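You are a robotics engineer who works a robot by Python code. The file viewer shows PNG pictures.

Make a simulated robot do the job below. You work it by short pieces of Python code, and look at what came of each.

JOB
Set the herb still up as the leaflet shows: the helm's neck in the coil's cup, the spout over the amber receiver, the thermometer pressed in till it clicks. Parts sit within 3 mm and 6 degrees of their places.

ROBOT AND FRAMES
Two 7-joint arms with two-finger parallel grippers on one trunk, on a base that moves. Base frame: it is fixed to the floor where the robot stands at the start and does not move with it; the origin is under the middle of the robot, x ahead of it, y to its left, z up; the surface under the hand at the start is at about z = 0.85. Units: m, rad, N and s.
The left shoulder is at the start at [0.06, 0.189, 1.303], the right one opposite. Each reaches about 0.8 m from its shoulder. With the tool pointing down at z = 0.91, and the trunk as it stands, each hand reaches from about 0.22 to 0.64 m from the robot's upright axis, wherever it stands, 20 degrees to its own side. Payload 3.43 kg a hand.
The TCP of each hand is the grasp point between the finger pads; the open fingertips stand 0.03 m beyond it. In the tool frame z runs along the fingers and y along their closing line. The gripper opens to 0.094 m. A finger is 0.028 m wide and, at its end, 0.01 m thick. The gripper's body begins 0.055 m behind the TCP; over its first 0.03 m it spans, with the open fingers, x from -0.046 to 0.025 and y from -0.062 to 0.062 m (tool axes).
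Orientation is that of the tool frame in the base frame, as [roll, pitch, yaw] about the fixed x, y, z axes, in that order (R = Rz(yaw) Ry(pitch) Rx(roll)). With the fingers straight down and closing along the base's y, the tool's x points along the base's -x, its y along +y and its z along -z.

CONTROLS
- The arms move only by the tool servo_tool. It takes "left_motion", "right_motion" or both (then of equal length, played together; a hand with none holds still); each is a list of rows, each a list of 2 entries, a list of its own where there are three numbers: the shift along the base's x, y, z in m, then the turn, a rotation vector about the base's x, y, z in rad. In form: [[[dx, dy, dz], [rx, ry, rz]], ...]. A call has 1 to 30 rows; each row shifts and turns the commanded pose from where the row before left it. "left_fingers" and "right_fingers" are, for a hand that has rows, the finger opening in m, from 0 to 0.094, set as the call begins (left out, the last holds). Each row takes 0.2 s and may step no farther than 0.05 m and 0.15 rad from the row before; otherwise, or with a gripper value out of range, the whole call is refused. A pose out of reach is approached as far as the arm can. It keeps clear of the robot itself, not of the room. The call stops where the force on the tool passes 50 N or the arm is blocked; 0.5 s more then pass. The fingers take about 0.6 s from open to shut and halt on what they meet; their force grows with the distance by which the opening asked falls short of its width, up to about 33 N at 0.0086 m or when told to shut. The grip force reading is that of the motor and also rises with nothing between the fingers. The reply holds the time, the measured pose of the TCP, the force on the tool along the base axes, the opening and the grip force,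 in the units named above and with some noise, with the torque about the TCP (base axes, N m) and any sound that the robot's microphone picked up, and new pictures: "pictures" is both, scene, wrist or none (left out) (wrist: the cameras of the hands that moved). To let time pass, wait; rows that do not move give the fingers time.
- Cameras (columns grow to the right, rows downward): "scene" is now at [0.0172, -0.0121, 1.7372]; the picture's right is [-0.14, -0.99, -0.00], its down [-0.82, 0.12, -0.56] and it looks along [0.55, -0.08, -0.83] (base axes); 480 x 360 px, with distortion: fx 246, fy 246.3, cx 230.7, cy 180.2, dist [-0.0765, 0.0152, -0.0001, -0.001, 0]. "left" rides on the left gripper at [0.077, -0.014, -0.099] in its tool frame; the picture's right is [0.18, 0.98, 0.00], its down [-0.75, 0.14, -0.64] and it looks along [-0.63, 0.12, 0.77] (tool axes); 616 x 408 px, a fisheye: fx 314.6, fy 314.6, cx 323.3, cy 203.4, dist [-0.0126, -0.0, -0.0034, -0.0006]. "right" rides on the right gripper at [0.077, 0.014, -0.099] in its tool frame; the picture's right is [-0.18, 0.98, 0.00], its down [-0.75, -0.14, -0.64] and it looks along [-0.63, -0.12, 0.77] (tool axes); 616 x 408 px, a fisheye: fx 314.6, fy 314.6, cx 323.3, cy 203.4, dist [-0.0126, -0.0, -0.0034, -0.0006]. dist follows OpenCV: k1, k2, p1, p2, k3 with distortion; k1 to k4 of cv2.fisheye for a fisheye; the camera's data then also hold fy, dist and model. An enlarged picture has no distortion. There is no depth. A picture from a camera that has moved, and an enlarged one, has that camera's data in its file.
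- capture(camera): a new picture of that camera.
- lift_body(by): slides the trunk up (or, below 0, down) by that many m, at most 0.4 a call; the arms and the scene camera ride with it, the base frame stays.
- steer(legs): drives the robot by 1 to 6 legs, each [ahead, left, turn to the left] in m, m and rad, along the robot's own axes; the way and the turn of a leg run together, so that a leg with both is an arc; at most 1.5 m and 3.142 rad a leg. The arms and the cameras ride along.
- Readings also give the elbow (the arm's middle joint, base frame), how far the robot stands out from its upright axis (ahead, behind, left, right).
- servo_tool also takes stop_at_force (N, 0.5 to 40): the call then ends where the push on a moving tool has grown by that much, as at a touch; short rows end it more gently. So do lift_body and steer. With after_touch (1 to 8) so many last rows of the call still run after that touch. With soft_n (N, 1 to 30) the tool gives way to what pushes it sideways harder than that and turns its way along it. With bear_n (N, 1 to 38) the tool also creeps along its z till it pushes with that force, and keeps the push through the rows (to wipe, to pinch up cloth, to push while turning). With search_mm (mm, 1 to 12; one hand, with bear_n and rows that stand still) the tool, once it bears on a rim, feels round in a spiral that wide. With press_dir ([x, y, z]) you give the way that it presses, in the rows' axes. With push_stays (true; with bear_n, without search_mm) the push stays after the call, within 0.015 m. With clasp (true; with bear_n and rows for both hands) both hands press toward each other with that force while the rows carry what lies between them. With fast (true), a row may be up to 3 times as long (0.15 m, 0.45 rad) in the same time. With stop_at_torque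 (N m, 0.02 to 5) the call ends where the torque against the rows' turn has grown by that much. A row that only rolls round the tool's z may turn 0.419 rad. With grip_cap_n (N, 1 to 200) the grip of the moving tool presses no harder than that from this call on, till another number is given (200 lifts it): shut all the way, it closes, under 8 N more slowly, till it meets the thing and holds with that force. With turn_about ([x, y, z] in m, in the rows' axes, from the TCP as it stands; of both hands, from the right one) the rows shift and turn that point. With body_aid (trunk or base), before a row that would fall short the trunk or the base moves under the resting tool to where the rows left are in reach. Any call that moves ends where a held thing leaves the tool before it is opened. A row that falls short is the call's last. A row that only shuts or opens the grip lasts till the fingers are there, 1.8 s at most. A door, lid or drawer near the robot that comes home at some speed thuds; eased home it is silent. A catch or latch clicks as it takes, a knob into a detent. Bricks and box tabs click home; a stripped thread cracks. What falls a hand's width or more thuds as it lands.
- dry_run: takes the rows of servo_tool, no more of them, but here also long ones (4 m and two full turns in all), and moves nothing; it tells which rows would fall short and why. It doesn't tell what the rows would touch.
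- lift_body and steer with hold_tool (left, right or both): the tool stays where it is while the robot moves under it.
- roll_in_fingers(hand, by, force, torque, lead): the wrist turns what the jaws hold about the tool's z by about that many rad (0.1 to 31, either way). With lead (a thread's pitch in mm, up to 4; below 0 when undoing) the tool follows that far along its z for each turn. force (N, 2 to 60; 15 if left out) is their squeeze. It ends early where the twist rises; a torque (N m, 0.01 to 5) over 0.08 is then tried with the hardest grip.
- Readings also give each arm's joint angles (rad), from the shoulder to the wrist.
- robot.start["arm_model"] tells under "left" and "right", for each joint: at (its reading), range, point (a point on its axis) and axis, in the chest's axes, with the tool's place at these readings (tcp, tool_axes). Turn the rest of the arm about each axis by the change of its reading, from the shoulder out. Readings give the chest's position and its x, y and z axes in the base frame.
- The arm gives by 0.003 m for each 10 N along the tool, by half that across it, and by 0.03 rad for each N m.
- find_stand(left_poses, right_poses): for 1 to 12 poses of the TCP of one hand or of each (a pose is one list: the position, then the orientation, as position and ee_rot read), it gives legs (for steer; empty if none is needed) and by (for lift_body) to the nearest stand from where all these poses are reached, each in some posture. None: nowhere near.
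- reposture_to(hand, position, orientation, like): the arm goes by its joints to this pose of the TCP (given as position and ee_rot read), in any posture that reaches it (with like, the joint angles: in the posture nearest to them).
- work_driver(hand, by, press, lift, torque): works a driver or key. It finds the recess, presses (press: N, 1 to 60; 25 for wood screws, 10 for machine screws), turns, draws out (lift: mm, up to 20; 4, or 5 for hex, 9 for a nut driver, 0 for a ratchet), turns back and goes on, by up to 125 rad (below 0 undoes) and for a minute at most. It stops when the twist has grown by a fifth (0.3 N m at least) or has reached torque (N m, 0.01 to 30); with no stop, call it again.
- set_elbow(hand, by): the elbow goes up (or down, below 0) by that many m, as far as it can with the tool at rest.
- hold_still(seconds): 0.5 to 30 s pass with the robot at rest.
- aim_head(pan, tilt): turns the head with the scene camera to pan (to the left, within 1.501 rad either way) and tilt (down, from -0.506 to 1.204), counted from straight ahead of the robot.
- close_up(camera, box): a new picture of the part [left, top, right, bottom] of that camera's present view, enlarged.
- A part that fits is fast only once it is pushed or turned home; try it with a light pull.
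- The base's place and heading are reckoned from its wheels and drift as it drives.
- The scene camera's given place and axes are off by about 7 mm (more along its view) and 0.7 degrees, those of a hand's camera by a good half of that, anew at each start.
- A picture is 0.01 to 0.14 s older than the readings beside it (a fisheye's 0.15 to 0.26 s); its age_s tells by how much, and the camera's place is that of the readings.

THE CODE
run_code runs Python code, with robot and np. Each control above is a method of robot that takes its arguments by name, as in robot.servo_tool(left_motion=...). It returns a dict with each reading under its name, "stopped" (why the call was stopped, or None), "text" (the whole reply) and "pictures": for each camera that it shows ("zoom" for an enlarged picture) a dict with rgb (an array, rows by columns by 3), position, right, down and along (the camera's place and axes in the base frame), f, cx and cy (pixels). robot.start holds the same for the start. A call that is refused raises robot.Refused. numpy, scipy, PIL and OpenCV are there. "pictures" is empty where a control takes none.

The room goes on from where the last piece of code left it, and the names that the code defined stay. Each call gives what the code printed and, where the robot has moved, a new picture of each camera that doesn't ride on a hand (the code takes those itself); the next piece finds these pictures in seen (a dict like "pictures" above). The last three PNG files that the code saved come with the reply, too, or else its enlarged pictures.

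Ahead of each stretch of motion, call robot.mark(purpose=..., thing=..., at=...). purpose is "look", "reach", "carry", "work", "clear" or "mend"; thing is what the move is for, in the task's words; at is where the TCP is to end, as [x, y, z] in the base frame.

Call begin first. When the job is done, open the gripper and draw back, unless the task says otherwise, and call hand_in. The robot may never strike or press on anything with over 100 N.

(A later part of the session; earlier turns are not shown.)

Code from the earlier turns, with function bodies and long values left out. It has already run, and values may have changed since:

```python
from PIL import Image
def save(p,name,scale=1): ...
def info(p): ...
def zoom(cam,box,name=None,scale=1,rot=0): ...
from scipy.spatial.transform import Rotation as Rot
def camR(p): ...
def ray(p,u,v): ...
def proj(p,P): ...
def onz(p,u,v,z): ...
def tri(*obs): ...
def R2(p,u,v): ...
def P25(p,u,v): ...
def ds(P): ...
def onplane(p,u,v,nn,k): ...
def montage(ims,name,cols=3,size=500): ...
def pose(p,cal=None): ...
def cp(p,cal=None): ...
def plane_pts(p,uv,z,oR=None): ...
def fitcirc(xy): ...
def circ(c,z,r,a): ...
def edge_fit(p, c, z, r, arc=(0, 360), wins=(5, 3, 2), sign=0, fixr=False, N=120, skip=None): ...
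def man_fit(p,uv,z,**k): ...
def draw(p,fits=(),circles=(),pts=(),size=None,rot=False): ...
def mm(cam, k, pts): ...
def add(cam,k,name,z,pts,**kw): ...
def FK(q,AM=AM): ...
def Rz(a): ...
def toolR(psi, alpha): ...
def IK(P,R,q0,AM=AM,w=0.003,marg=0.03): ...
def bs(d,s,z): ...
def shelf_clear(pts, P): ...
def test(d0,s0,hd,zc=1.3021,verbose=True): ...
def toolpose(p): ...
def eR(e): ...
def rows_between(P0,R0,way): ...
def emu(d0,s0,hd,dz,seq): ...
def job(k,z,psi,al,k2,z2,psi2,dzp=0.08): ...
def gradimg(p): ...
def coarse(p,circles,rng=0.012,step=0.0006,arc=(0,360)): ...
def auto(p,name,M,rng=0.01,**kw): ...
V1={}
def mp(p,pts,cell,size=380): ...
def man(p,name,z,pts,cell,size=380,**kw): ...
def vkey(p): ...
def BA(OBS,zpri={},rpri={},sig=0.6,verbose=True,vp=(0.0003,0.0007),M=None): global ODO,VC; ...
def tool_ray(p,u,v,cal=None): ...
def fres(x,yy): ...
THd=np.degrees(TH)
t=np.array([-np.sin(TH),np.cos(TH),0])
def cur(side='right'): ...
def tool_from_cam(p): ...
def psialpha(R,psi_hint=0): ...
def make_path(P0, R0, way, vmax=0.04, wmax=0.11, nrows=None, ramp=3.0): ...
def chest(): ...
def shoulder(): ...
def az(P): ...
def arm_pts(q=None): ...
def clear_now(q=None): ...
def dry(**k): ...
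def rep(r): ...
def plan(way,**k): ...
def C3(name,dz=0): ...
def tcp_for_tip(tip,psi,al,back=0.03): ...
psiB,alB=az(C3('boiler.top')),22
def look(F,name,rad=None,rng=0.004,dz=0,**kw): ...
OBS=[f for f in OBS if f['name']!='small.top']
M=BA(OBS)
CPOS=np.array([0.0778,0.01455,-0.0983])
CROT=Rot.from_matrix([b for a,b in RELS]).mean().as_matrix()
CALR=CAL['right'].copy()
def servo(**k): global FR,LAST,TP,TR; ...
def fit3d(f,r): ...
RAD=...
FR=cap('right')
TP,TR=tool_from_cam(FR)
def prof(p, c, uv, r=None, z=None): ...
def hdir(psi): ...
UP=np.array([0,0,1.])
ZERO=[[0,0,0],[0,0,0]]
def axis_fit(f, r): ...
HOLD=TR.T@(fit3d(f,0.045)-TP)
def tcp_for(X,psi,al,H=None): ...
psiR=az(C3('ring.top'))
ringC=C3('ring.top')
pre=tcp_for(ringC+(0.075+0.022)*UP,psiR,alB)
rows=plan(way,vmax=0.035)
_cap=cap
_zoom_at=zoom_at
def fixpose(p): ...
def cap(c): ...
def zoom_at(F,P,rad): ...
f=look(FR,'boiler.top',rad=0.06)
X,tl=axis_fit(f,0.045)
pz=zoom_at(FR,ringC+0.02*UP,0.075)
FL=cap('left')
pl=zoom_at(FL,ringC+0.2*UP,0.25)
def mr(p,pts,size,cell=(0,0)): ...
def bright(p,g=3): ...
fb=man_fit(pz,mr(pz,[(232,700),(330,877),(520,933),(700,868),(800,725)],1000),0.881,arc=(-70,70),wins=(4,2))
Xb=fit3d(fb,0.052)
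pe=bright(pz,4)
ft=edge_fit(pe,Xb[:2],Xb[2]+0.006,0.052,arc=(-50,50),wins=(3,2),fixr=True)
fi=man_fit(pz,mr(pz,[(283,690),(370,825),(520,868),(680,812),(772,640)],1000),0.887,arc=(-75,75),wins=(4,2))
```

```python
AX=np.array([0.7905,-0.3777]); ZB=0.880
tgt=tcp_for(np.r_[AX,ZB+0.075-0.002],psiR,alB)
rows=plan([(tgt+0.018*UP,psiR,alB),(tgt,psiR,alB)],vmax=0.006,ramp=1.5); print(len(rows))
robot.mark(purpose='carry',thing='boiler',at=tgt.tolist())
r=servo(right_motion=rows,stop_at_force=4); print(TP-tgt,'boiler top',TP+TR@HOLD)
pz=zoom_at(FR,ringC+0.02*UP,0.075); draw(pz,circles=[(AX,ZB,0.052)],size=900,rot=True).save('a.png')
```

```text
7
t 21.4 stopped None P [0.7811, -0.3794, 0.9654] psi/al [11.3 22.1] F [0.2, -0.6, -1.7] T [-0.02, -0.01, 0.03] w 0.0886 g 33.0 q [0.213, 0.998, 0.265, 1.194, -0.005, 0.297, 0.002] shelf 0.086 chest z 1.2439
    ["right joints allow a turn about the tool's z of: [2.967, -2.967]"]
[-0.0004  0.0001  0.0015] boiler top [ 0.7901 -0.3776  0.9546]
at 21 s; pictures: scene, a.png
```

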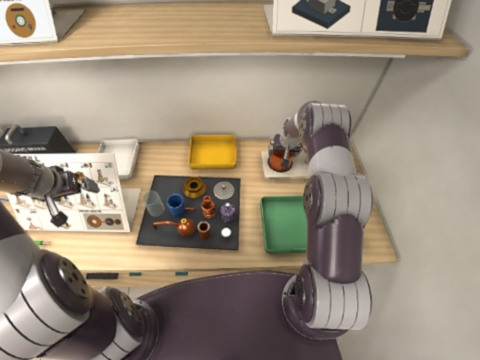

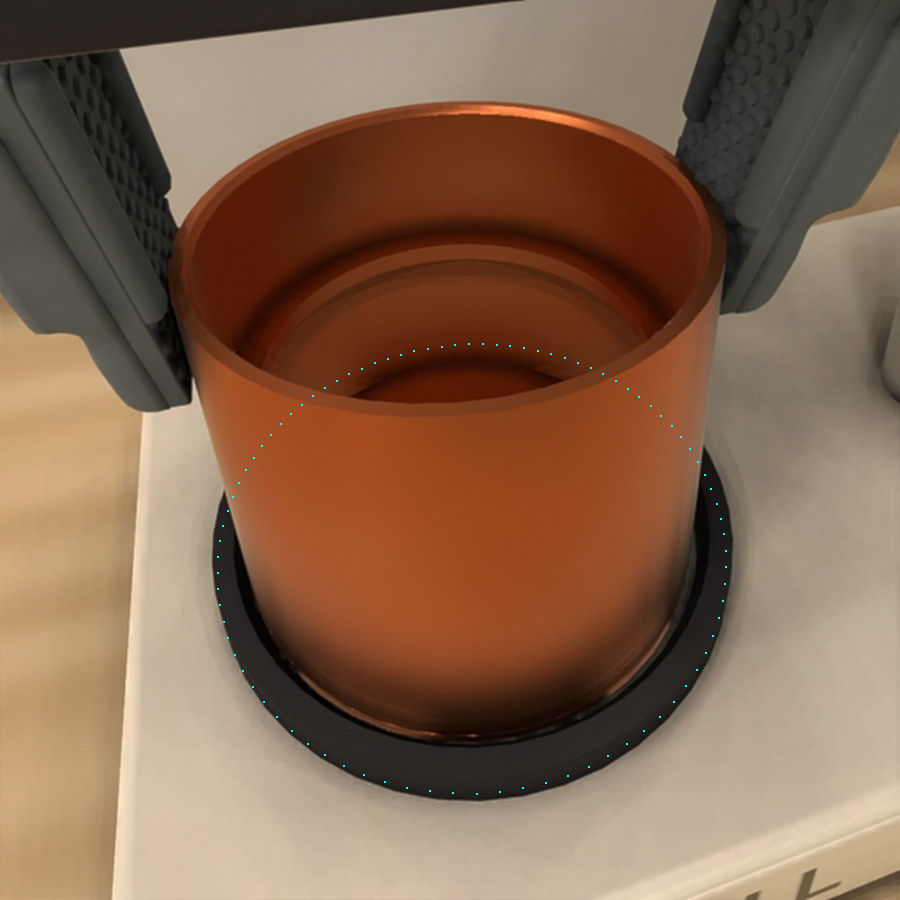

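```python
fb2=edge_fit(pz,AX,0.881,0.052,arc=(-65,65),wins=(7,3,2)); print(fb2['c'],fb2['r'],fit3d(fb2,0.052),fit3d(fb2,0.0518),fit3d(fb,0.0518),FR['given']-FR['position'])
r=robot.hold_still(seconds=0.5); LAST=r; rep(r)
Image.new('RGB',(8,8)).save('a.png')
```

```text
[ 0.7885 -0.3783] 0.051458082447425314 [ 0.7897 -0.3782  0.8794] [ 0.7893 -0.3782  0.88  ] [ 0.7899 -0.3778  0.8803] [-0.      0.0008  0.0002]
t 21.9 stopped None P [0.7811, -0.3795, 0.9654] psi/al [11.4 22.1] F [-0.5, -0.2, -1.3] T [-0.06, -0.02, 0.03] w 0.0886 g 32.7 q [0.213, 0.998, 0.265, 1.194, -0.005, 0.297, 0.002] shelf 0.086 chest z 1.2439
at 22 s; pictures: scene, a.png
```

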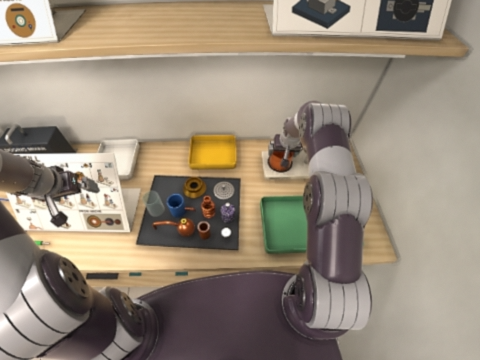

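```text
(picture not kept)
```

```python
up=TP+0.045*UP-0.012*hdir(psiR)
robot.mark(purpose='clear',thing='boiler',at=up.tolist())
rows=[[[0,0,-0.0005],[0,0,0]],ZERO]+plan([(up,psiR,alB)],vmax=0.02,ramp=1.5)
r=servo(right_motion=rows,right_fingers=0.094)
M['boiler.top']=(AX,ZB+0.075,0.045)
f=look(FR,'boiler.top',rad=0.06); XB,tl=axis_fit(f,0.045); XB=fit3d(f,0.045); print(XB,np.degrees(tl))
# the dish and the small ring from here
fd=look(FR,'dish.top',rad=0.05,rng=0.006); print(fit3d(fd,0.034))
ps=zoom_at(FR,C3('small.top'),0.04)
montage([draw(f['pic'],[f],size=600,rot=True),draw(fd['pic'],[fd],size=600,rot=True),draw(ps,circles=[M['small.top']],size=600,rot=True)],'a.png',3,600)
```

```text
t 23.7 stopped None P [0.7688, -0.3815, 1.0095] psi/al [11.4 21.9] F [0.2, 1.0, 0.5] T [-0.02, 0.03, 0.04] w 0.0937 g 0.1 q [0.215, 0.859, 0.276, 1.295, 0.023, 0.326, -0.024] shelf 0.081 chest z 1.2439
    ["right joints allow a turn about the tool's z of: [2.967, -2.967]"]
right boiler.top d [ 0.0019 -0.0001] dr -0.0004 rms 0.53 frac 0.53
[ 0.7935 -0.3777  0.954 ] [ 0.1438 -0.2014]
right dish.top d [ 0.0036 -0.0061] dr -0.0014 rms 0.40 frac 0.61
[ 0.8352 -0.4955  0.9677]
at 24 s; pictures: scene, a.png
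```

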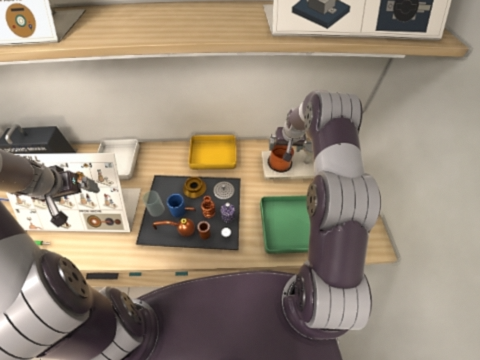

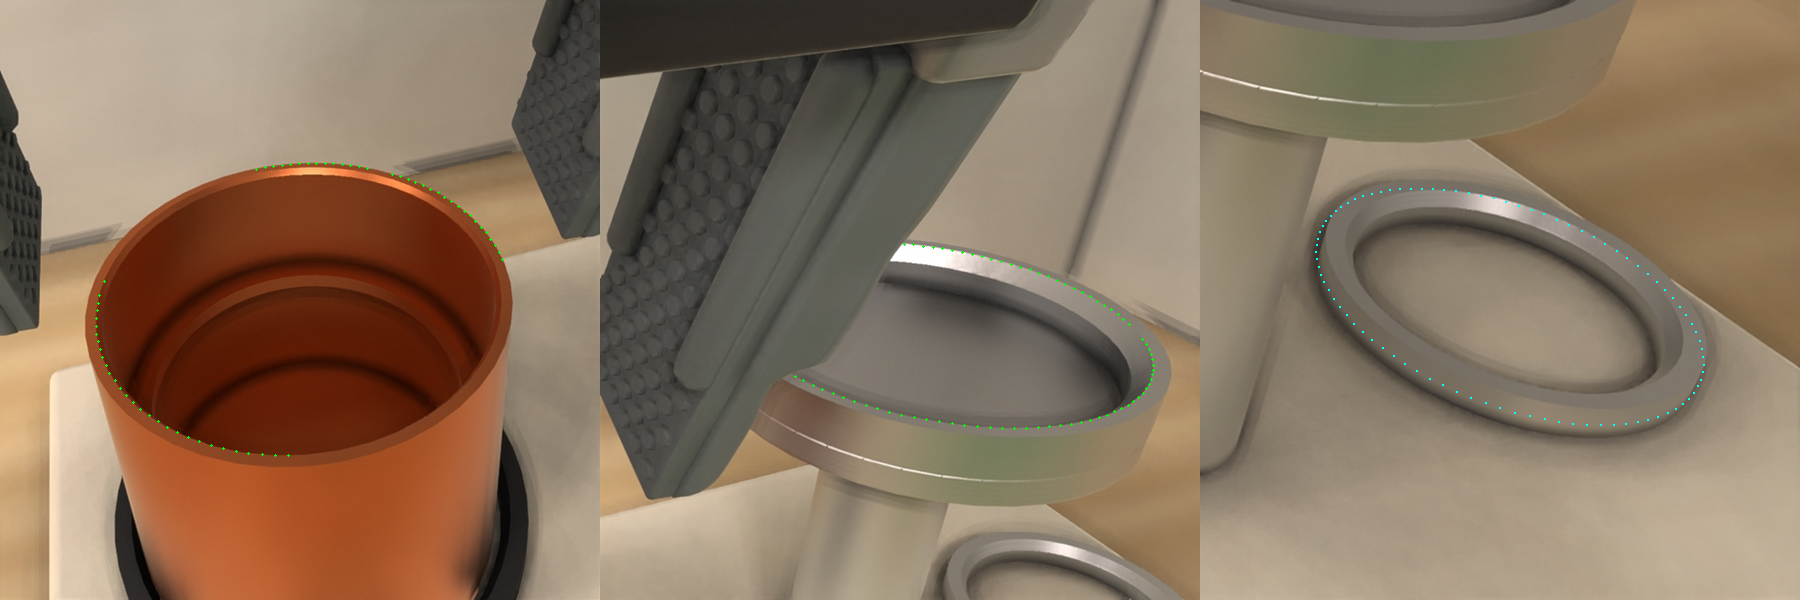

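```python
def mfit(p,name,pts,size,cell=(0,0),z=None,r=None,**kw):
    z=M[name][1] if z is None else z; r=RAD[name] if r is None else r
    f=man_fit(p,mr(p,pts,size,cell),z,wins=kw.pop('wins',(3,2,2)),**kw); f['name']=name; f['stand']=1; X=fit3d(f,r); print(name,X,'r@z %.4f rms %.2f frac %.2f'%(f['r'],f['rms'],f['frac'])); f['X']=X; return f
f1=mfit(f['pic'],'boiler.top',[(85,320),(180,197),(315,163),(480,226),(512,300),(280,466)],600); XB=f1['X']
f2=mfit(fd['pic'],'dish.top',[(905,241),(1050,268),(1150,325),(1171,375),(1130,422),(1010,437),(850,412)],600,(1,0))
RAD['small.top']=0.0245
f3=mfit(ps,'small.top',[(1319,240),(1350,193),(1420,180),(1550,205),(1670,280),(1708,350)],600,(2,0),arc=(85,275))
montage([draw(x['pic'],[x],size=600,rot=True) for x in(f1,f2,f3)],'a.png',3,600)
```

```text
boiler.top [ 0.7893 -0.3772  0.9569] r@z 0.0457 rms 0.39 frac 0.99
dish.top [ 0.8235 -0.4884  0.9748] r@z 0.0349 rms 0.42 frac 0.60
small.top [ 0.8451 -0.551   0.8838] r@z 0.0242 rms 0.33 frac 0.79
at 24 s; pictures: a.png
```

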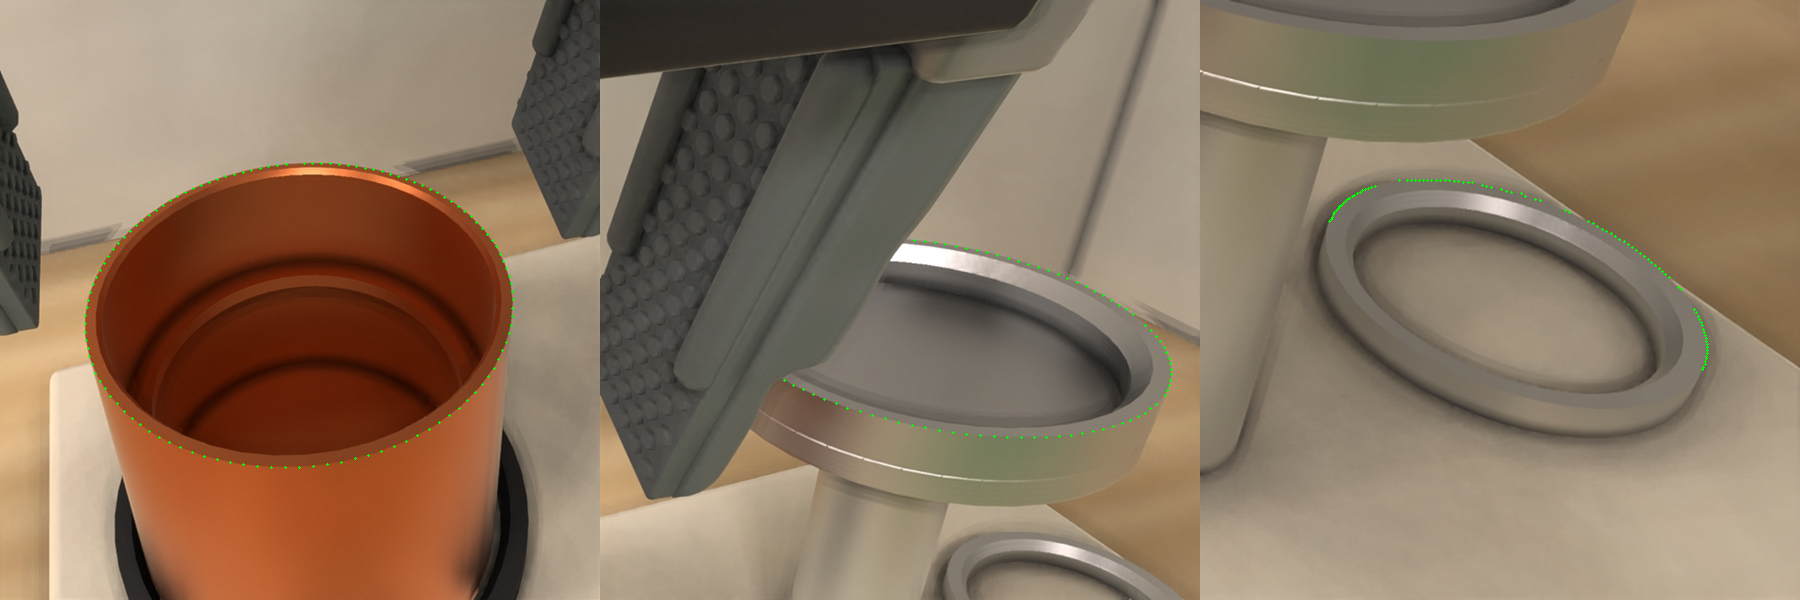

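```python
def settle():
    global LAST,FR,TP,TR
    LAST=robot.hold_still(seconds=0.5); rep(LAST); FR=cap('right'); TP,TR=tool_from_cam(FR)
def relook(F,f,rad,**kw):
    X=f['X']; nm=f['name']; p=zoom_at(F,X,rad); g=edge_fit(p,X[:2],X[2],RAD[nm],wins=kw.pop('wins',(6,3,2)),**kw); g['name']=nm; g['stand']=1; g['X']=fit3d(g,RAD[nm]); print(nm,g['X'],'rms %.2f frac %.2f'%(g['rms'],g['frac'])); return g
settle(); print(FR['given']-FR['position'],FR['age_s'])
g1=relook(FR,f1,0.06); g2=relook(FR,f2,0.05)
montage([draw(x['pic'],[x],size=600,rot=True) for x in(g1,g2)],'a.png',2,600)
```

```text
t 24.2 stopped None P [0.7688, -0.3815, 1.0093] psi/al [11.4 21.9] F [0.1, 0.2, -0.4] T [0.01, -0.04, -0.01] w 0.0937 g 0.0 q [0.215, 0.86, 0.276, 1.295, 0.023, 0.326, -0.024] shelf 0.081 chest z 1.2439
[0.0007 0.0005 0.0011] 0.18
boiler.top [ 0.7924 -0.3768  0.9534] rms 0.61 frac 0.24
dish.top [ 0.8251 -0.4894  0.9727] rms 0.50 frac 0.22
at 24 s; pictures: scene, a.png
```

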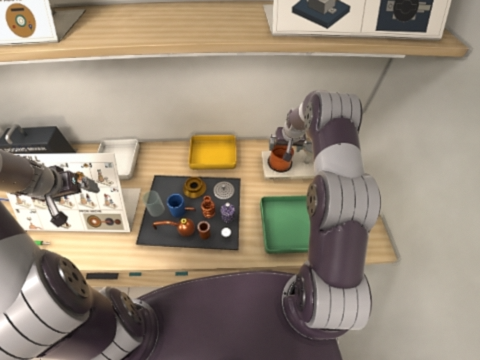

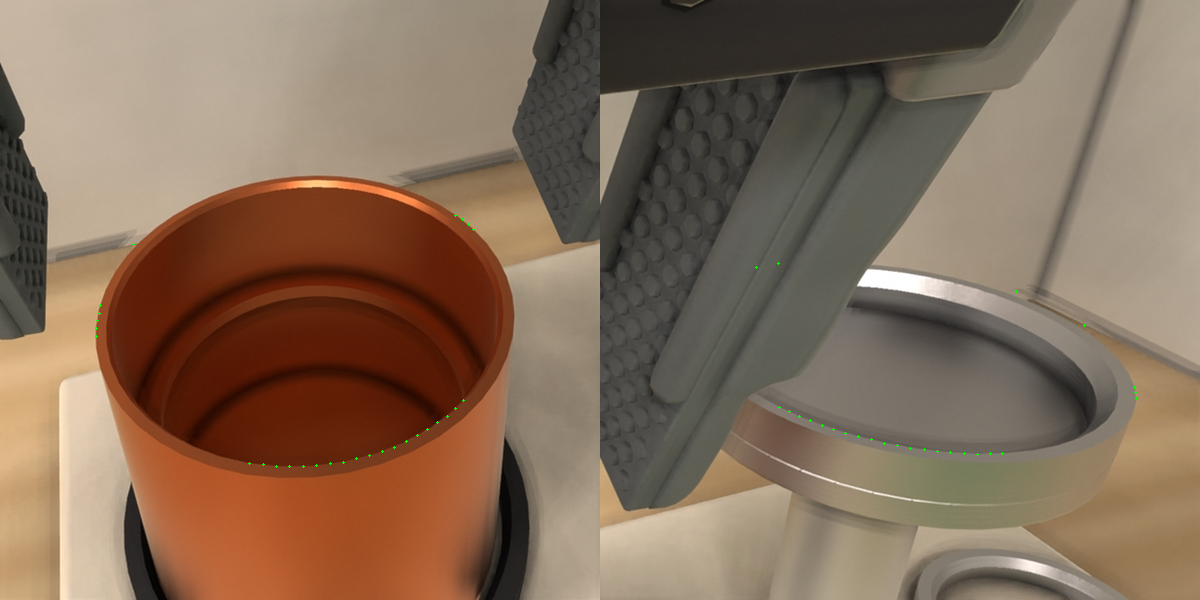

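```python
g1=mfit(g1['pic'],'boiler.top',[(97,330),(190,208),(315,176),(480,235),(514,312),(290,477)],600); XB=g1['X']
g2=mfit(g2['pic'],'dish.top',[(875,268),(1020,296),(1115,350),(1135,395),(1095,445),(980,461),(820,432)],600,(1,0))
M['boiler.top']=(XB[:2],XB[2],0.045); M['dish.top']=(g2['X'][:2],g2['X'][2],0.034)
ps=zoom_at(FR,C3('small.top'),0.04); M['small.top']=(np.array([0.843,-0.549]),0.885,0.0245)
g3=auto(ps,'small.top',M,0.003,arc=(85,275)); g3['X']=fit3d(g3,0.0245); print(g3['X'])
montage([draw(x['pic'],[x],size=600,rot=True) for x in(g1,g2,g3)],'a.png',3,600)
al=22
S=C3('sieve.top'); psiS=az(S); gS=tcp_for_tip(S-0.0125*UP+0.003*hdir(psiS),psiS,al); preS=gS+0.055*UP-0.012*hdir(psiS)
rows=plan([(bs(0.56,-0.45,1.01),az(bs(0.56,-0.45,0)),al),(preS,psiS,al)],vmax=0.035)+[ZERO]*2; print(len(rows),ds(preS),dry(right_motion=rows+[[(gS-preS).tolist(),[0,0,0]]]))
```

```text
boiler.top [ 0.7896 -0.3776  0.9542] r@z 0.0447 rms 0.30 frac 1.00
dish.top [ 0.8234 -0.4885  0.9724] r@z 0.0340 rms 0.32 frac 0.62
right small.top d [-0.0011  0.001 ] dr -0.0004 rms 0.38 frac 0.63
[ 0.8452 -0.5508  0.8816]
13 [ 0.5184 -0.3475  0.9649] every row is in reach
at 24 s; pictures: scene, a.png
```

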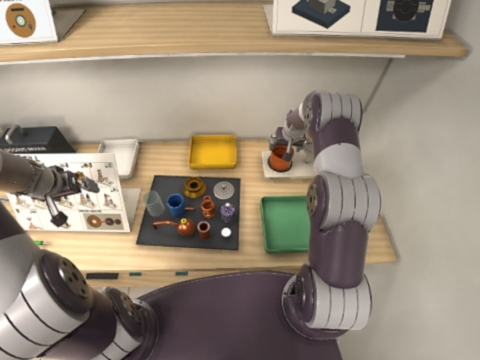

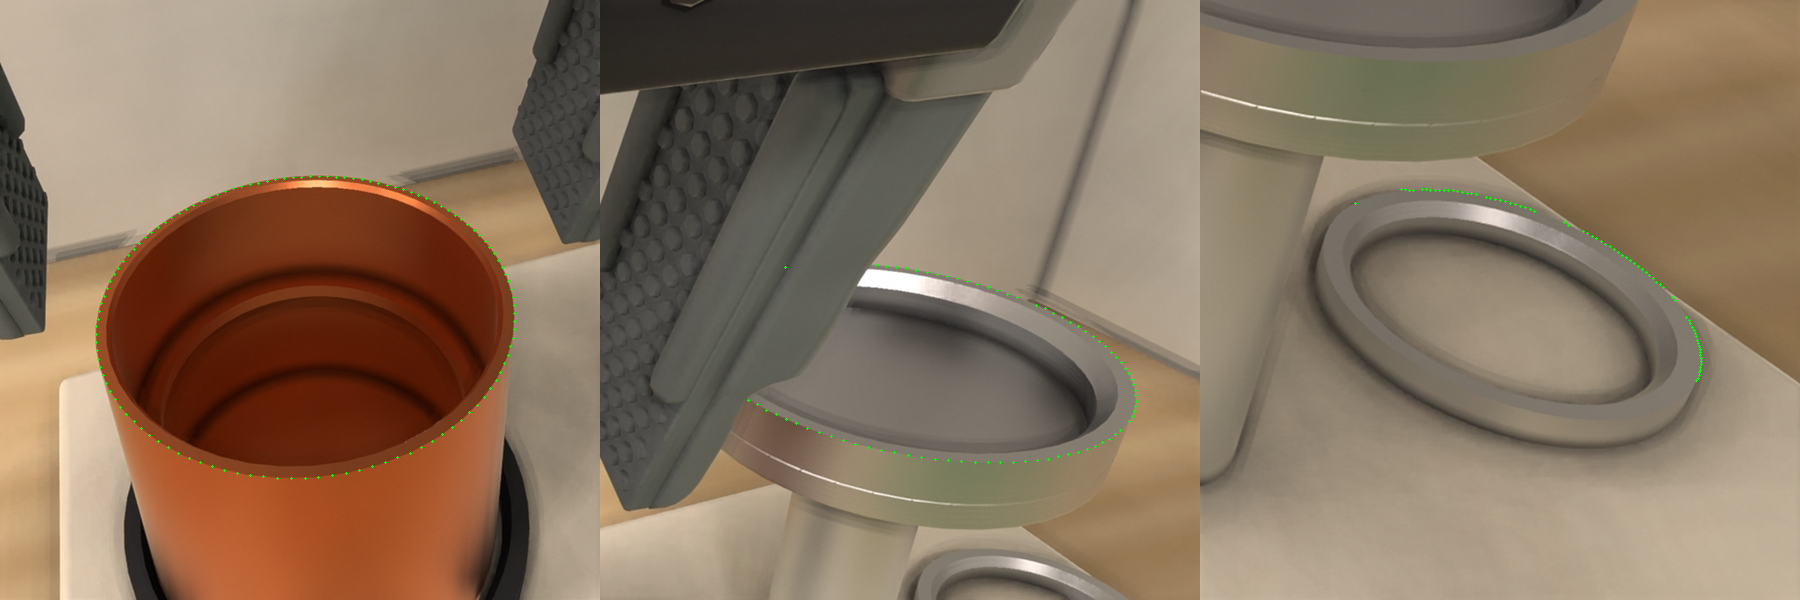

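```python
ZT=0.8565
def cyls(name,c=None,z0=None):
    c=M[name+'.top'][0] if c is None else c; z0=ZT if z0 is None else z0
    T={'boiler':[(0.045,0,.075)],'lid':[(0.046,0,.022),(0.04,0,.028),(0.033,0,.04)],'sieve':[(0.0405,0,.003),(0.0065,0,.0376)],'glass':[(0.029,0,.09)],'cooler':[(0.029,0,.075)],
       'coil':[(0.023,0,.068),(0.0115,0,.098)],'basket':[(0.023,0,.068),(0.0065,0,.0975)],'helm':[(0.029,0,.05),(0.02,0,.063),(0.008,0,.075)],'receiver':[(0.019,0,.068)],'thermo':[(0.0156,0,.03)]}[name]
    return [(name,np.array(c[:2]),r,z0+a,z0+b) for r,a,b in T]
WORLD={k:cyls(k) for k in['lid','sieve','glass','cooler','coil','basket','helm','receiver','thermo']}
WORLD['neck']=[('neck',M['helm.top'][0]+u*hdir(THd+86)[:2],0.006,ZT,ZT+0.06) for u in np.arange(0.03,0.121,0.01)]
WORLD['boiler']=cyls('boiler',XB,XB[2]-0.075); WORLD['dish']=[('dish',M['dish.top'][0],0.034,0.88,0.9724)]
def box(x,y,z,st=0.006):
    g=[np.linspace(a,b,max(2,int(np.ceil((b-a)/st))+1)) for a,b in(x,y,z)]; G=np.stack(np.meshgrid(*g,indexing='ij'),-1); m=np.zeros(G.shape[:3],bool); m[[0,-1]]=m[:,[0,-1]]=m[:,:,[0,-1]]=True; return G[m]
camR_t=CROT@Rot.from_rotvec(CALR[3:]).as_matrix()
BODY=np.r_[box((-.046,.025),(-.062,.062),(-.085,-.055)),box((-.046,.04),(-.062,.062),(-.13,-.085),.01),box((-.018,.018),(-.018,.018),(-.032,.003))@camR_t.T+CPOS]
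def hand_pts(w):
    F=np.r_[box((-.014,.014),(w/2,w/2+.011),(.012,.03),.004),box((-.015,.015),(w/2,w/2+.02),(-.055,.012),.005)]
    return np.r_[F,F*[1,-1,1]]
def clearance(path,w,skip=(),held=None):
    best={}; H=hand_pts(w)
    for P,R in path:
        for lab,pts in(('fing',H),('body',BODY))+((('held',held),) if held is not None else ()):
            X=pts@R.T+P
            for k,L in WORLD.items():
                if (k in skip and lab!='body'): continue
                for _,c,r,a,b in L:
                    dr=np.linalg.norm(X[:,:2]-c,axis=1)-r; dz=np.maximum(a-X[:,2],X[:,2]-b); d=np.where((dr>0)&(dz>0),np.hypot(dr,dz),np.maximum(dr,dz)).min()
                    best[k,lab]=min(best.get((k,lab),9),d)
            best['tray',lab]=min(best.get(('tray',lab),9),X[:,2].min()-ZT)
    return {k:round(float(v),3) for k,v in best.items() if v<0.02}
def dense(path,k=3):
    out=[]
    for (P0,R0),(P1,R1) in zip([(TP,TR)]+path[:-1],path):
        v=Rot.from_matrix(R1@R0.T).as_rotvec()
        out+=[(P0+(P1-P0)*u,Rot.from_rotvec(v*u).as_matrix()@R0) for u in np.arange(1,k+1)/k]
    return out
for al,dp in[(22,0),(14,0),(14,12)]:
    psiS=az(S)+dp; gS=tcp_for_tip(S-0.0125*UP+0.002*hdir(psiS),psiS,al); print(al,dp,clearance([(gS,toolR(psiS,al))],0.035,skip=['sieve']))
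preS=gS+0.055*UP-0.008*hdir(psiS)
path=make_path(TP,TR,[(bs(0.57,-0.45,1.015),az(bs(0.57,-0.45,0))+5,17),(preS,psiS,al)],vmax=0.035); print(clearance(dense(path),0.06))
rows=rows_between(TP,TR,path)+[ZERO]*2
print(len(rows),dry(right_motion=rows+rows_between(preS,toolR(psiS,al),[(gS,toolR(psiS,al)),(gS+0.1*UP,toolR(psiS,al)),(np.r_[XB[:2],1.02],toolR(psiR,al)),(np.r_[XB[:2],0.97],toolR(psiR,al))])))
```

```text
22 0 {('coil', 'body'): 0.018, ('basket', 'body'): 0.002}
14 0 {('basket', 'body'): 0.018}
14 12 {}
{}
13 every row is in reach
at 24 s; pictures: scene
```

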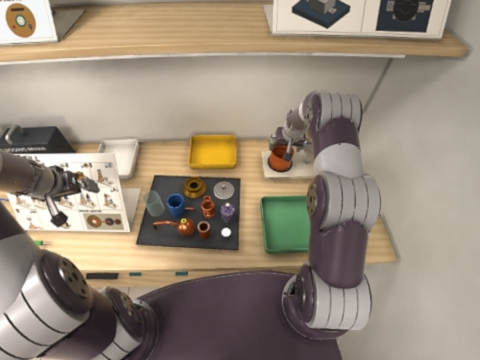

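```python
robot.mark(purpose='reach',thing='sieve',at=gS.tolist())
r=servo(right_motion=rows,right_fingers=0.035); print(TP-preS)
f=look(FR,'sieve.disc',rad=0.055,rng=0.005); XS=fit3d(f,0.0405); print(XS,XS-C3('sieve.disc'))
draw(f['pic'],[f],circles=[(XS,XS[2]+0.0345,0.0065),(XS,XS[2]+0.0345-0.014,0.0065)],size=900,rot=True).save('a.png')
```

```text
t 27.3 stopped None P [0.601, -0.1914, 0.9677] psi/al [50.  13.9] F [0.6, -0.1, -0.3] T [0.02, -0.02, 0.01] w 0.0347 g 0.1 q [-0.236, 0.812, 0.335, 1.496, 0.208, 0.265, -0.422] shelf 0.121 chest z 1.2451
    ["right joints allow a turn about the tool's z of: [3.491, -2.618]"]
[ 0.     -0.0009  0.0015]
right sieve.disc d [ 0.0016 -0.0047] dr 0.0001 rms 0.55 frac 0.59
[ 0.6107 -0.1853  0.8608] [ 0.0013 -0.005   0.0006]
at 27 s; pictures: scene, a.png
```

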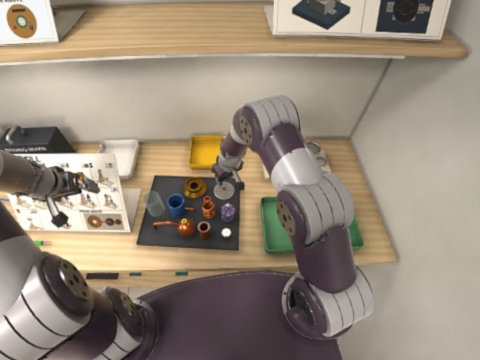

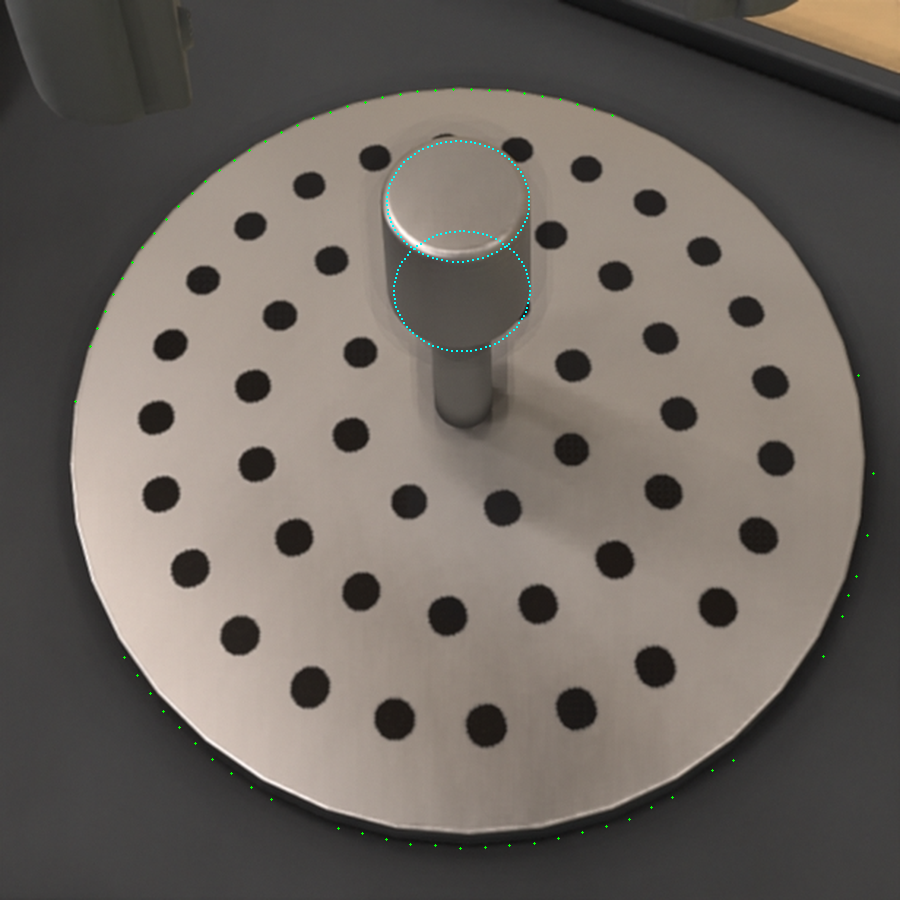

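```python
def fitc(p,X0,r,rng=0.004,zr=0.003,arc=(0,360),sign=0,more=(),name=None,cap_=40,wins=(3,2)):
    gx,gy=gradimg(p); q=cp(p); H,W=gx.shape[:2]; X=np.array(X0,float); o=q['position']
    a0=np.arctan2(o[1]-X[1],o[0]-X[0]); arcs=[arc] if np.isscalar(arc[0]) else arc
    a=np.concatenate([a0+np.radians(np.arange(x,y,6.)) for x,y in arcs]); px=np.linalg.norm(X-o)/p['f']
    v=(X-o)/np.linalg.norm(X-o); e1=np.cross(v,UP); e1/=np.linalg.norm(e1); e2=np.cross(v,e1)
    for lv,(R_,Z_,st_,sz) in enumerate([(rng,zr,max(1.6*px,rng/22),max(0.0008,zr/4)),(3*px+rng/22,0.0012 if zr>0 else 0,0.7*px,0.0003)]):
        g1=np.arange(-R_,R_+1e-9,st_); gz=np.arange(-Z_,Z_+1e-9,sz) if Z_>0 else [0.]
        D=np.array([x*e1+y*e2+z*v for x in g1 for y in g1 for z in gz]); S=np.zeros(len(D))
        for dz,rr in [(0,r)]+list(more):
            C=circ(X,X[2]+dz,rr,a); uv0=proj(q,C); tg=proj(q,circ(X,X[2]+dz,rr,a+.01))-uv0; nr=np.c_[tg[:,1],-tg[:,0]]; nr/=np.linalg.norm(nr,axis=1)[:,None]
            nr*=np.sign(((proj(q,circ(X,X[2]+dz,rr*1.05,a))-uv0)*nr).sum(1))[:,None]
            uv=np.round(proj(q,(C[None]+D[:,None]).reshape(-1,3))).astype(int); ok=(uv[:,0]>=0)&(uv[:,0]<W)&(uv[:,1]>=0)&(uv[:,1]<H)
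            u=np.clip(uv[:,0],0,W-1); w=np.clip(uv[:,1],0,H-1); N=np.tile(nr,(len(D),1)); G=gx[w,u]*N[:,:1]+gy[w,u]*N[:,1:]
            g=(np.linalg.norm(G,axis=1) if sign==0 else np.maximum(0,sign*G.sum(1)/1.7))*ok
            S+=(np.minimum(g,cap_)**0.6).reshape(len(D),-1).mean(1)
        X=X+D[S.argmax()]
    f=edge_fit(p,X[:2],X[2],r,arc=arc,wins=wins,sign=sign,fixr=(zr==0))
    f['X']=fit3d(f,r) if zr>0 else np.r_[f['c'],f['z']]; f['name']=name; f['stand']=1
    print(name,f['X'],'d',f['X']-X0,'rms %.2f frac %.2f'%(f['rms'],f['frac'])); return f
f=fitc(f['pic'],XS,0.0405,sign=-1,name='sieve'); XS=f['X']
draw(f['pic'],[f],circles=[(XS,XS[2]+0.0345,0.0065),(XS,XS[2]+0.0345-0.014,0.0065)],size=900,rot=True).save('a.png')
```

```text
sieve [ 0.6121 -0.1837  0.8583] d [ 0.0014  0.0015 -0.0025] rms 0.26 frac 1.00
at 27 s; pictures: a.png
```

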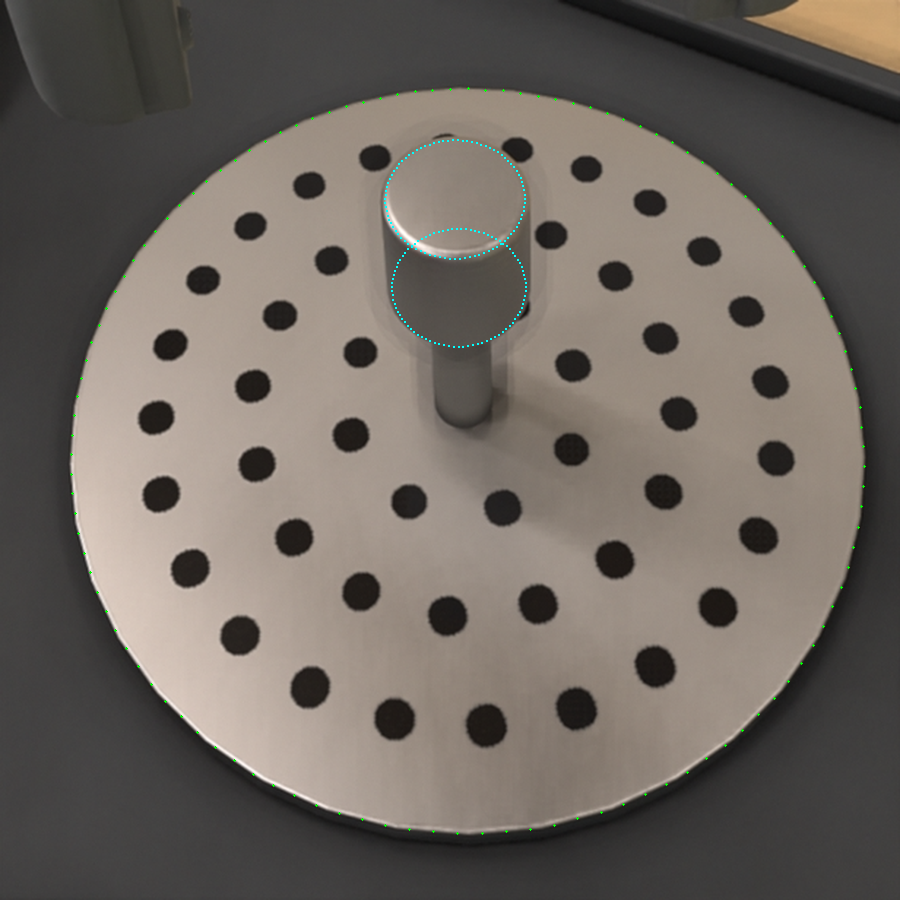

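```python
OFF=np.array([0.0026,-0.003,-0.0017]); ZT=0.855
gS=tcp_for_tip(XS+(0.0345-0.0135)*UP+0.002*hdir(psiS),psiS,al)
robot.mark(purpose='reach',thing='sieve',at=gS.tolist())
r=servo(right_motion=plan([(gS,psiS,al)],vmax=0.016,ramp=2)); print(TP-gS)
r=servo(right_motion=[ZERO],right_fingers=0.0)
pz=zoom_at(FR,XS,0.055); f=fitc(pz,XS,0.0405,sign=-1,name='sieve'); X,tl=axis_fit(f,0.0405); print(np.degrees(tl)); HOLD=TR.T@(f['X']-TP); print(HOLD)
draw(pz,[f],size=700,rot=True).save('a.png')
del WORLD['sieve']
pre=tcp_for(XB+0.018*UP,psiR,al)
way=[(TP+0.04*UP,psiS-1,al),(bs(0.565,-0.42,1.015),az(bs(0.565,-0.42,0))+8,al),(pre+0.008*UP-0.02*hdir(psiR)+0.03*t,psiR+4,al),(pre,psiR,al)]
def held_cyl(H,R0,segs):
    a=np.linspace(0,2*np.pi,24,endpoint=False); return np.concatenate([circ((0,0),z,r,a) for r,z in segs])@R0+H
path=make_path(TP,TR,way,vmax=0.035); print(clearance(dense(path),0.014,held=held_cyl(HOLD,TR,[(0.0405,0),(0.0405,-0.003)])))
rows=rows_between(TP,TR,path)+[ZERO]*2; print(len(rows),dry(right_motion=rows+[[[0,0,-0.05],[0,0,0]]]))
```

```text
t 29.1 stopped None P [0.6097, -0.1889, 0.9063] psi/al [50.9 14. ] F [0.1, 0.1, 0.4] T [-0.02, 0.0, -0.02] w 0.0347 g 0.1 q [-0.223, 0.981, 0.368, 1.342, 0.311, 0.223, -0.553] shelf 0.132 chest z 1.2451
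    ["right joints allow a turn about the tool's z of: [3.491, -2.443]"]
[ 0.001  -0.0011 -0.0021]
t 29.6 stopped None P [0.6094, -0.1874, 0.9071] psi/al [50.9 14.3] F [-0.1, 0.0, 0.2] T [-0.01, -0.02, -0.02] w 0.0126 g 32.8 q [-0.227, 0.977, 0.37, 1.347, 0.305, 0.211, -0.548] shelf 0.132 chest z 1.2451
    ["right joints allow a turn about the tool's z of: [3.491, -2.443]"]
sieve [ 0.6123 -0.1839  0.8591] d [ 0.0002 -0.0002  0.0008] rms 0.31 frac 0.76
[ 0.0465 -0.0299]
[ 0.0075 -0.      0.0476]
{('boiler', 'held'): 0.015, ('tray', 'held'): 0.003}
15 every row is in reach
at 30 s; pictures: scene, a.png
```

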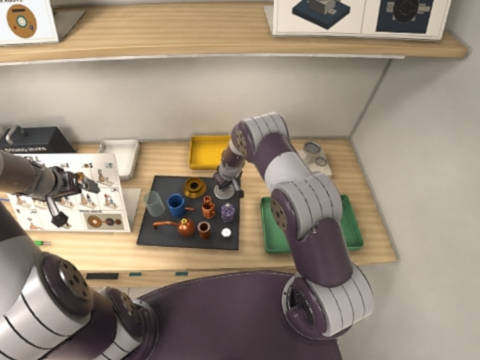

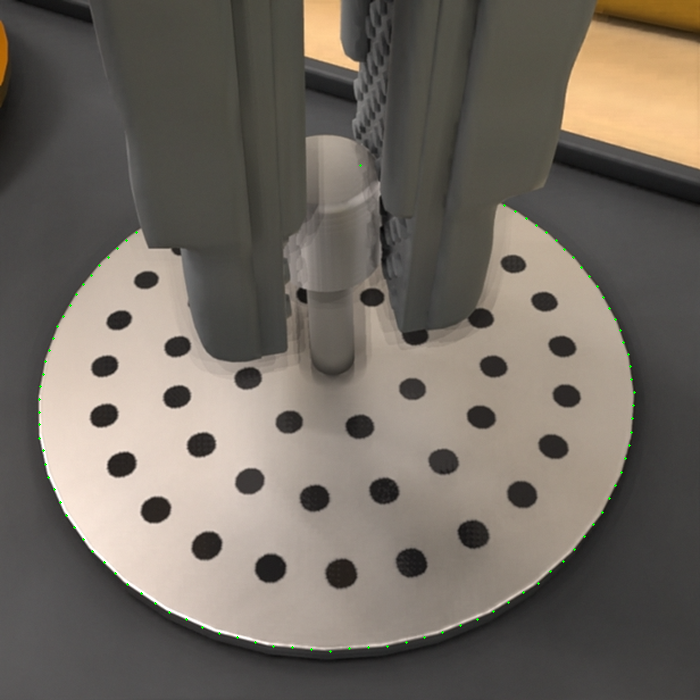

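```python
def carry_path(way,Rg,**k):
    # way: (P, psi); the tool keeps the lean Rg (as gripped) and turns about the vertical only
    p0,a0=psialpha(Rg,way[0][1]); E=toolR(p0,a0).T@Rg
    return [(P,R@E) for P,R in make_path(TP,TR@E.T,[(P,ps,a0) for P,ps in way],**k)]
def RG_at(psi): return Rz(np.radians(psi-psialpha(RG,psi)[0]))@RG
def tcp_for(X,psi): return np.array(X)-RG_at(psi)@HOLD
RG=TR.copy(); pre=tcp_for(XB+0.018*UP,psiR)
way=[(TP+0.04*UP,psiS),(bs(0.565,-0.42,1.015),az(bs(0.565,-0.42,0))+8),(pre+0.008*UP-0.02*hdir(psiR)+0.03*t,psiR+4),(pre,psiR)]
rows=rows_between(TP,TR,carry_path(way,RG,vmax=0.035))+[ZERO]*2
robot.mark(purpose='carry',thing='sieve',at=pre.tolist())
r=servo(right_motion=rows); print(TP-pre)
pz=zoom_at(FR,XB+0.005*UP,0.06); f=fitc(pz,TP+TR@HOLD,0.0405,rng=0.002,name='sieve'); X,tl=axis_fit(f,0.0405); print(np.degrees(tl))
g=fitc(pz,XB,0.045,rng=0.002,zr=0.002,arc=(-80,80),name='boiler')
draw(pz,[f,g],size=900,rot=True).save('a.png')
```

```text
t 33.2 stopped None P [0.7846, -0.3788, 1.0193] psi/al [11.2 14. ] F [0.1, -0.1, -0.1] T [0.01, 0.0, -0.01] w 0.0126 g 33.7 q [0.211, 1.007, 0.136, 1.115, -0.003, 0.635, 0.0] shelf 0.064 chest z 1.2456
    ["right joints allow a turn about the tool's z of: [2.967, -2.967]"]
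[-0.0006 -0.0003 -0.0009]
sieve [ 0.7878 -0.3783  0.9718] d [-0.001  -0.0001  0.0005] rms 0.65 frac 0.65
[-0.881   0.0677]
boiler [ 0.7896 -0.3786  0.9538] d [ 0.     -0.001  -0.0004] rms 0.21 frac 1.00
at 33 s; pictures: scene, a.png
```

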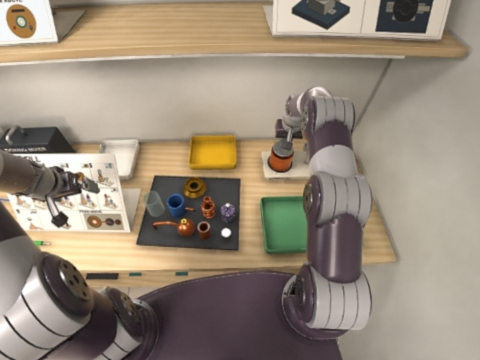

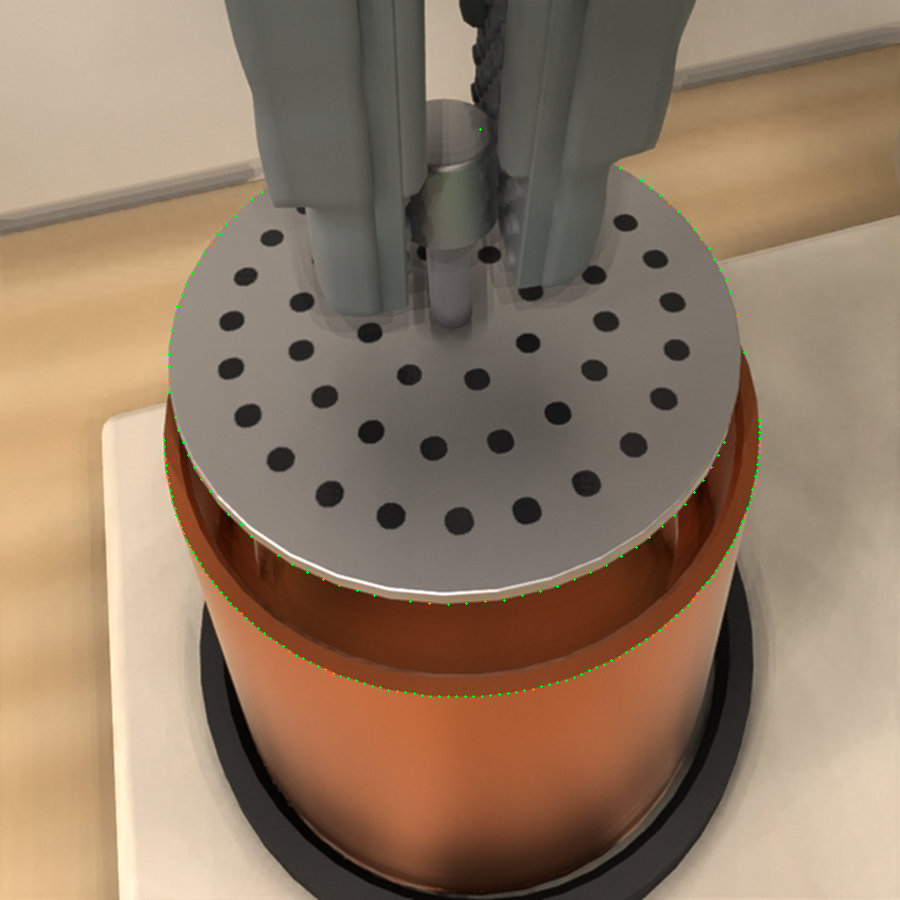

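```python
XB=np.array([0.7896,-0.3783,0.954])
tgt=tcp_for(XB+(-0.031+0.003-0.002)*UP,psiR)
robot.mark(purpose='carry',thing='sieve',at=tgt.tolist())
rows=rows_between(TP,TR,carry_path([(tgt+0.036*UP,psiR),(tgt,psiR)],RG,vmax=0.008,ramp=1.5))+[ZERO]*2
r=servo(right_motion=rows,stop_at_force=4); print(TP-tgt,TP+TR@HOLD)
pz=zoom_at(FR,XB-0.01*UP,0.06); g=fitc(pz,XB,0.045,rng=0.002,zr=0.002,name='boiler')
draw(pz,[g],circles=[(TP+TR@HOLD,(TP+TR@HOLD)[2],0.0405)],size=900,rot=True).save('a.png')
```

```text
t 36.1 stopped stopped in row 10 (right hand): the force on the tool changed by as much as was asked; the commanded pose now lies on the row's line, as far along as the tool got P [0.7863, -0.3791, 0.9733] psi/al [11.3 14.5] F [-0.5, 0.3, 0.1] T [-0.02, 0.03, 0.01] w 0.0126 g 32.7 q [0.215, 1.094, 0.159, 1.072, 0.014, 0.56, -0.016] shelf 0.076 chest z 1.2456
    ["right joints allow a turn about the tool's z of: [2.967, -2.967]", "stopped in row 10 (right hand): the force on the tool changed by as much as was asked; the commanded pose now lies on the row's line, as far along as the tool got"]
[0.0011 0.     0.0013] [ 0.7908 -0.378   0.9253]
boiler [ 0.7909 -0.3786  0.9529] d [ 0.0013 -0.0003 -0.0011] rms 0.23 frac 0.74
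at 36 s; pictures: scene, a.png
```

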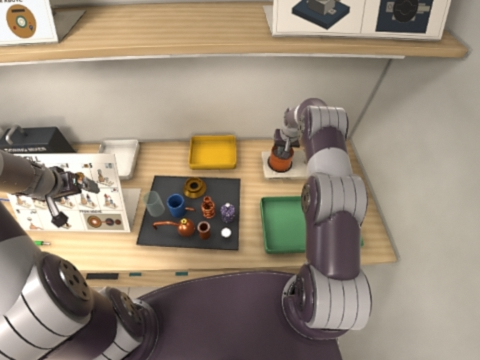

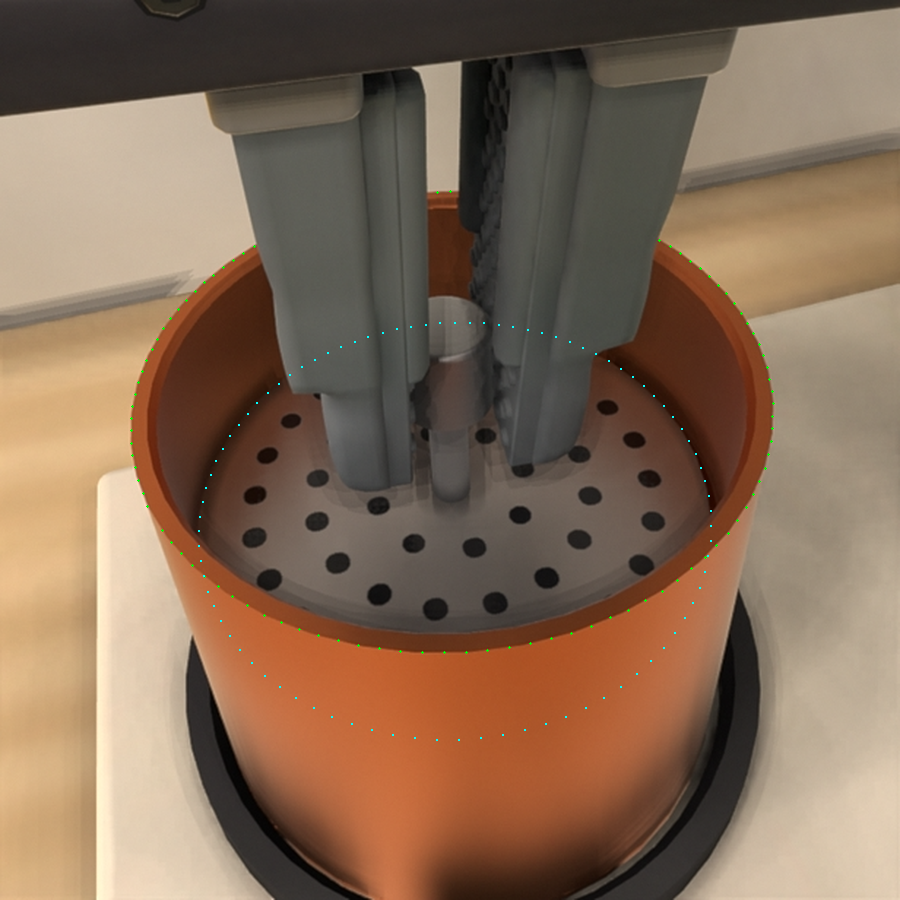

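```python
up=TP+0.04*UP-0.006*hdir(psiR)
robot.mark(purpose='clear',thing='sieve',at=up.tolist())
r=servo(right_motion=[ZERO]+plan([(up,psiR,al)],vmax=0.02,ramp=1.5),right_fingers=0.03)
pz=zoom_at(FR,XB-0.01*UP,0.06)
pl=V1['left','lid']; fl=[f for f in OBS if f['pic'] is pl][0]; XL=fit3d(fl,0.033)
pr=V1['right','lid']; fr=[f for f in OBS if f['pic'] is pr][0]; XR=fit3d(fr,0.033)
cs=lambda X:[(X,X[2]-0.012,0.033),(X,X[2]-0.027,0.045),(X,X[2]-0.012,0.030)]
montage([draw(pz,size=600,rot=True),draw(pl,circles=cs(XL),size=600,rot=True),draw(pr,circles=cs(XR),size=600,rot=True)],'a.png',3,600)
```

```text
t 37.6 stopped None P [0.7789, -0.3794, 1.014] psi/al [11.1 14. ] F [-1.0, 0.5, 0.8] T [0.03, -0.02, 0.01] w 0.0303 g 0.1 q [0.213, 0.988, 0.159, 1.141, -0.005, 0.606, 0.0] shelf 0.066 chest z 1.2456
    ["right joints allow a turn about the tool's z of: [2.967, -2.967]"]
at 38 s; pictures: scene, a.png
```

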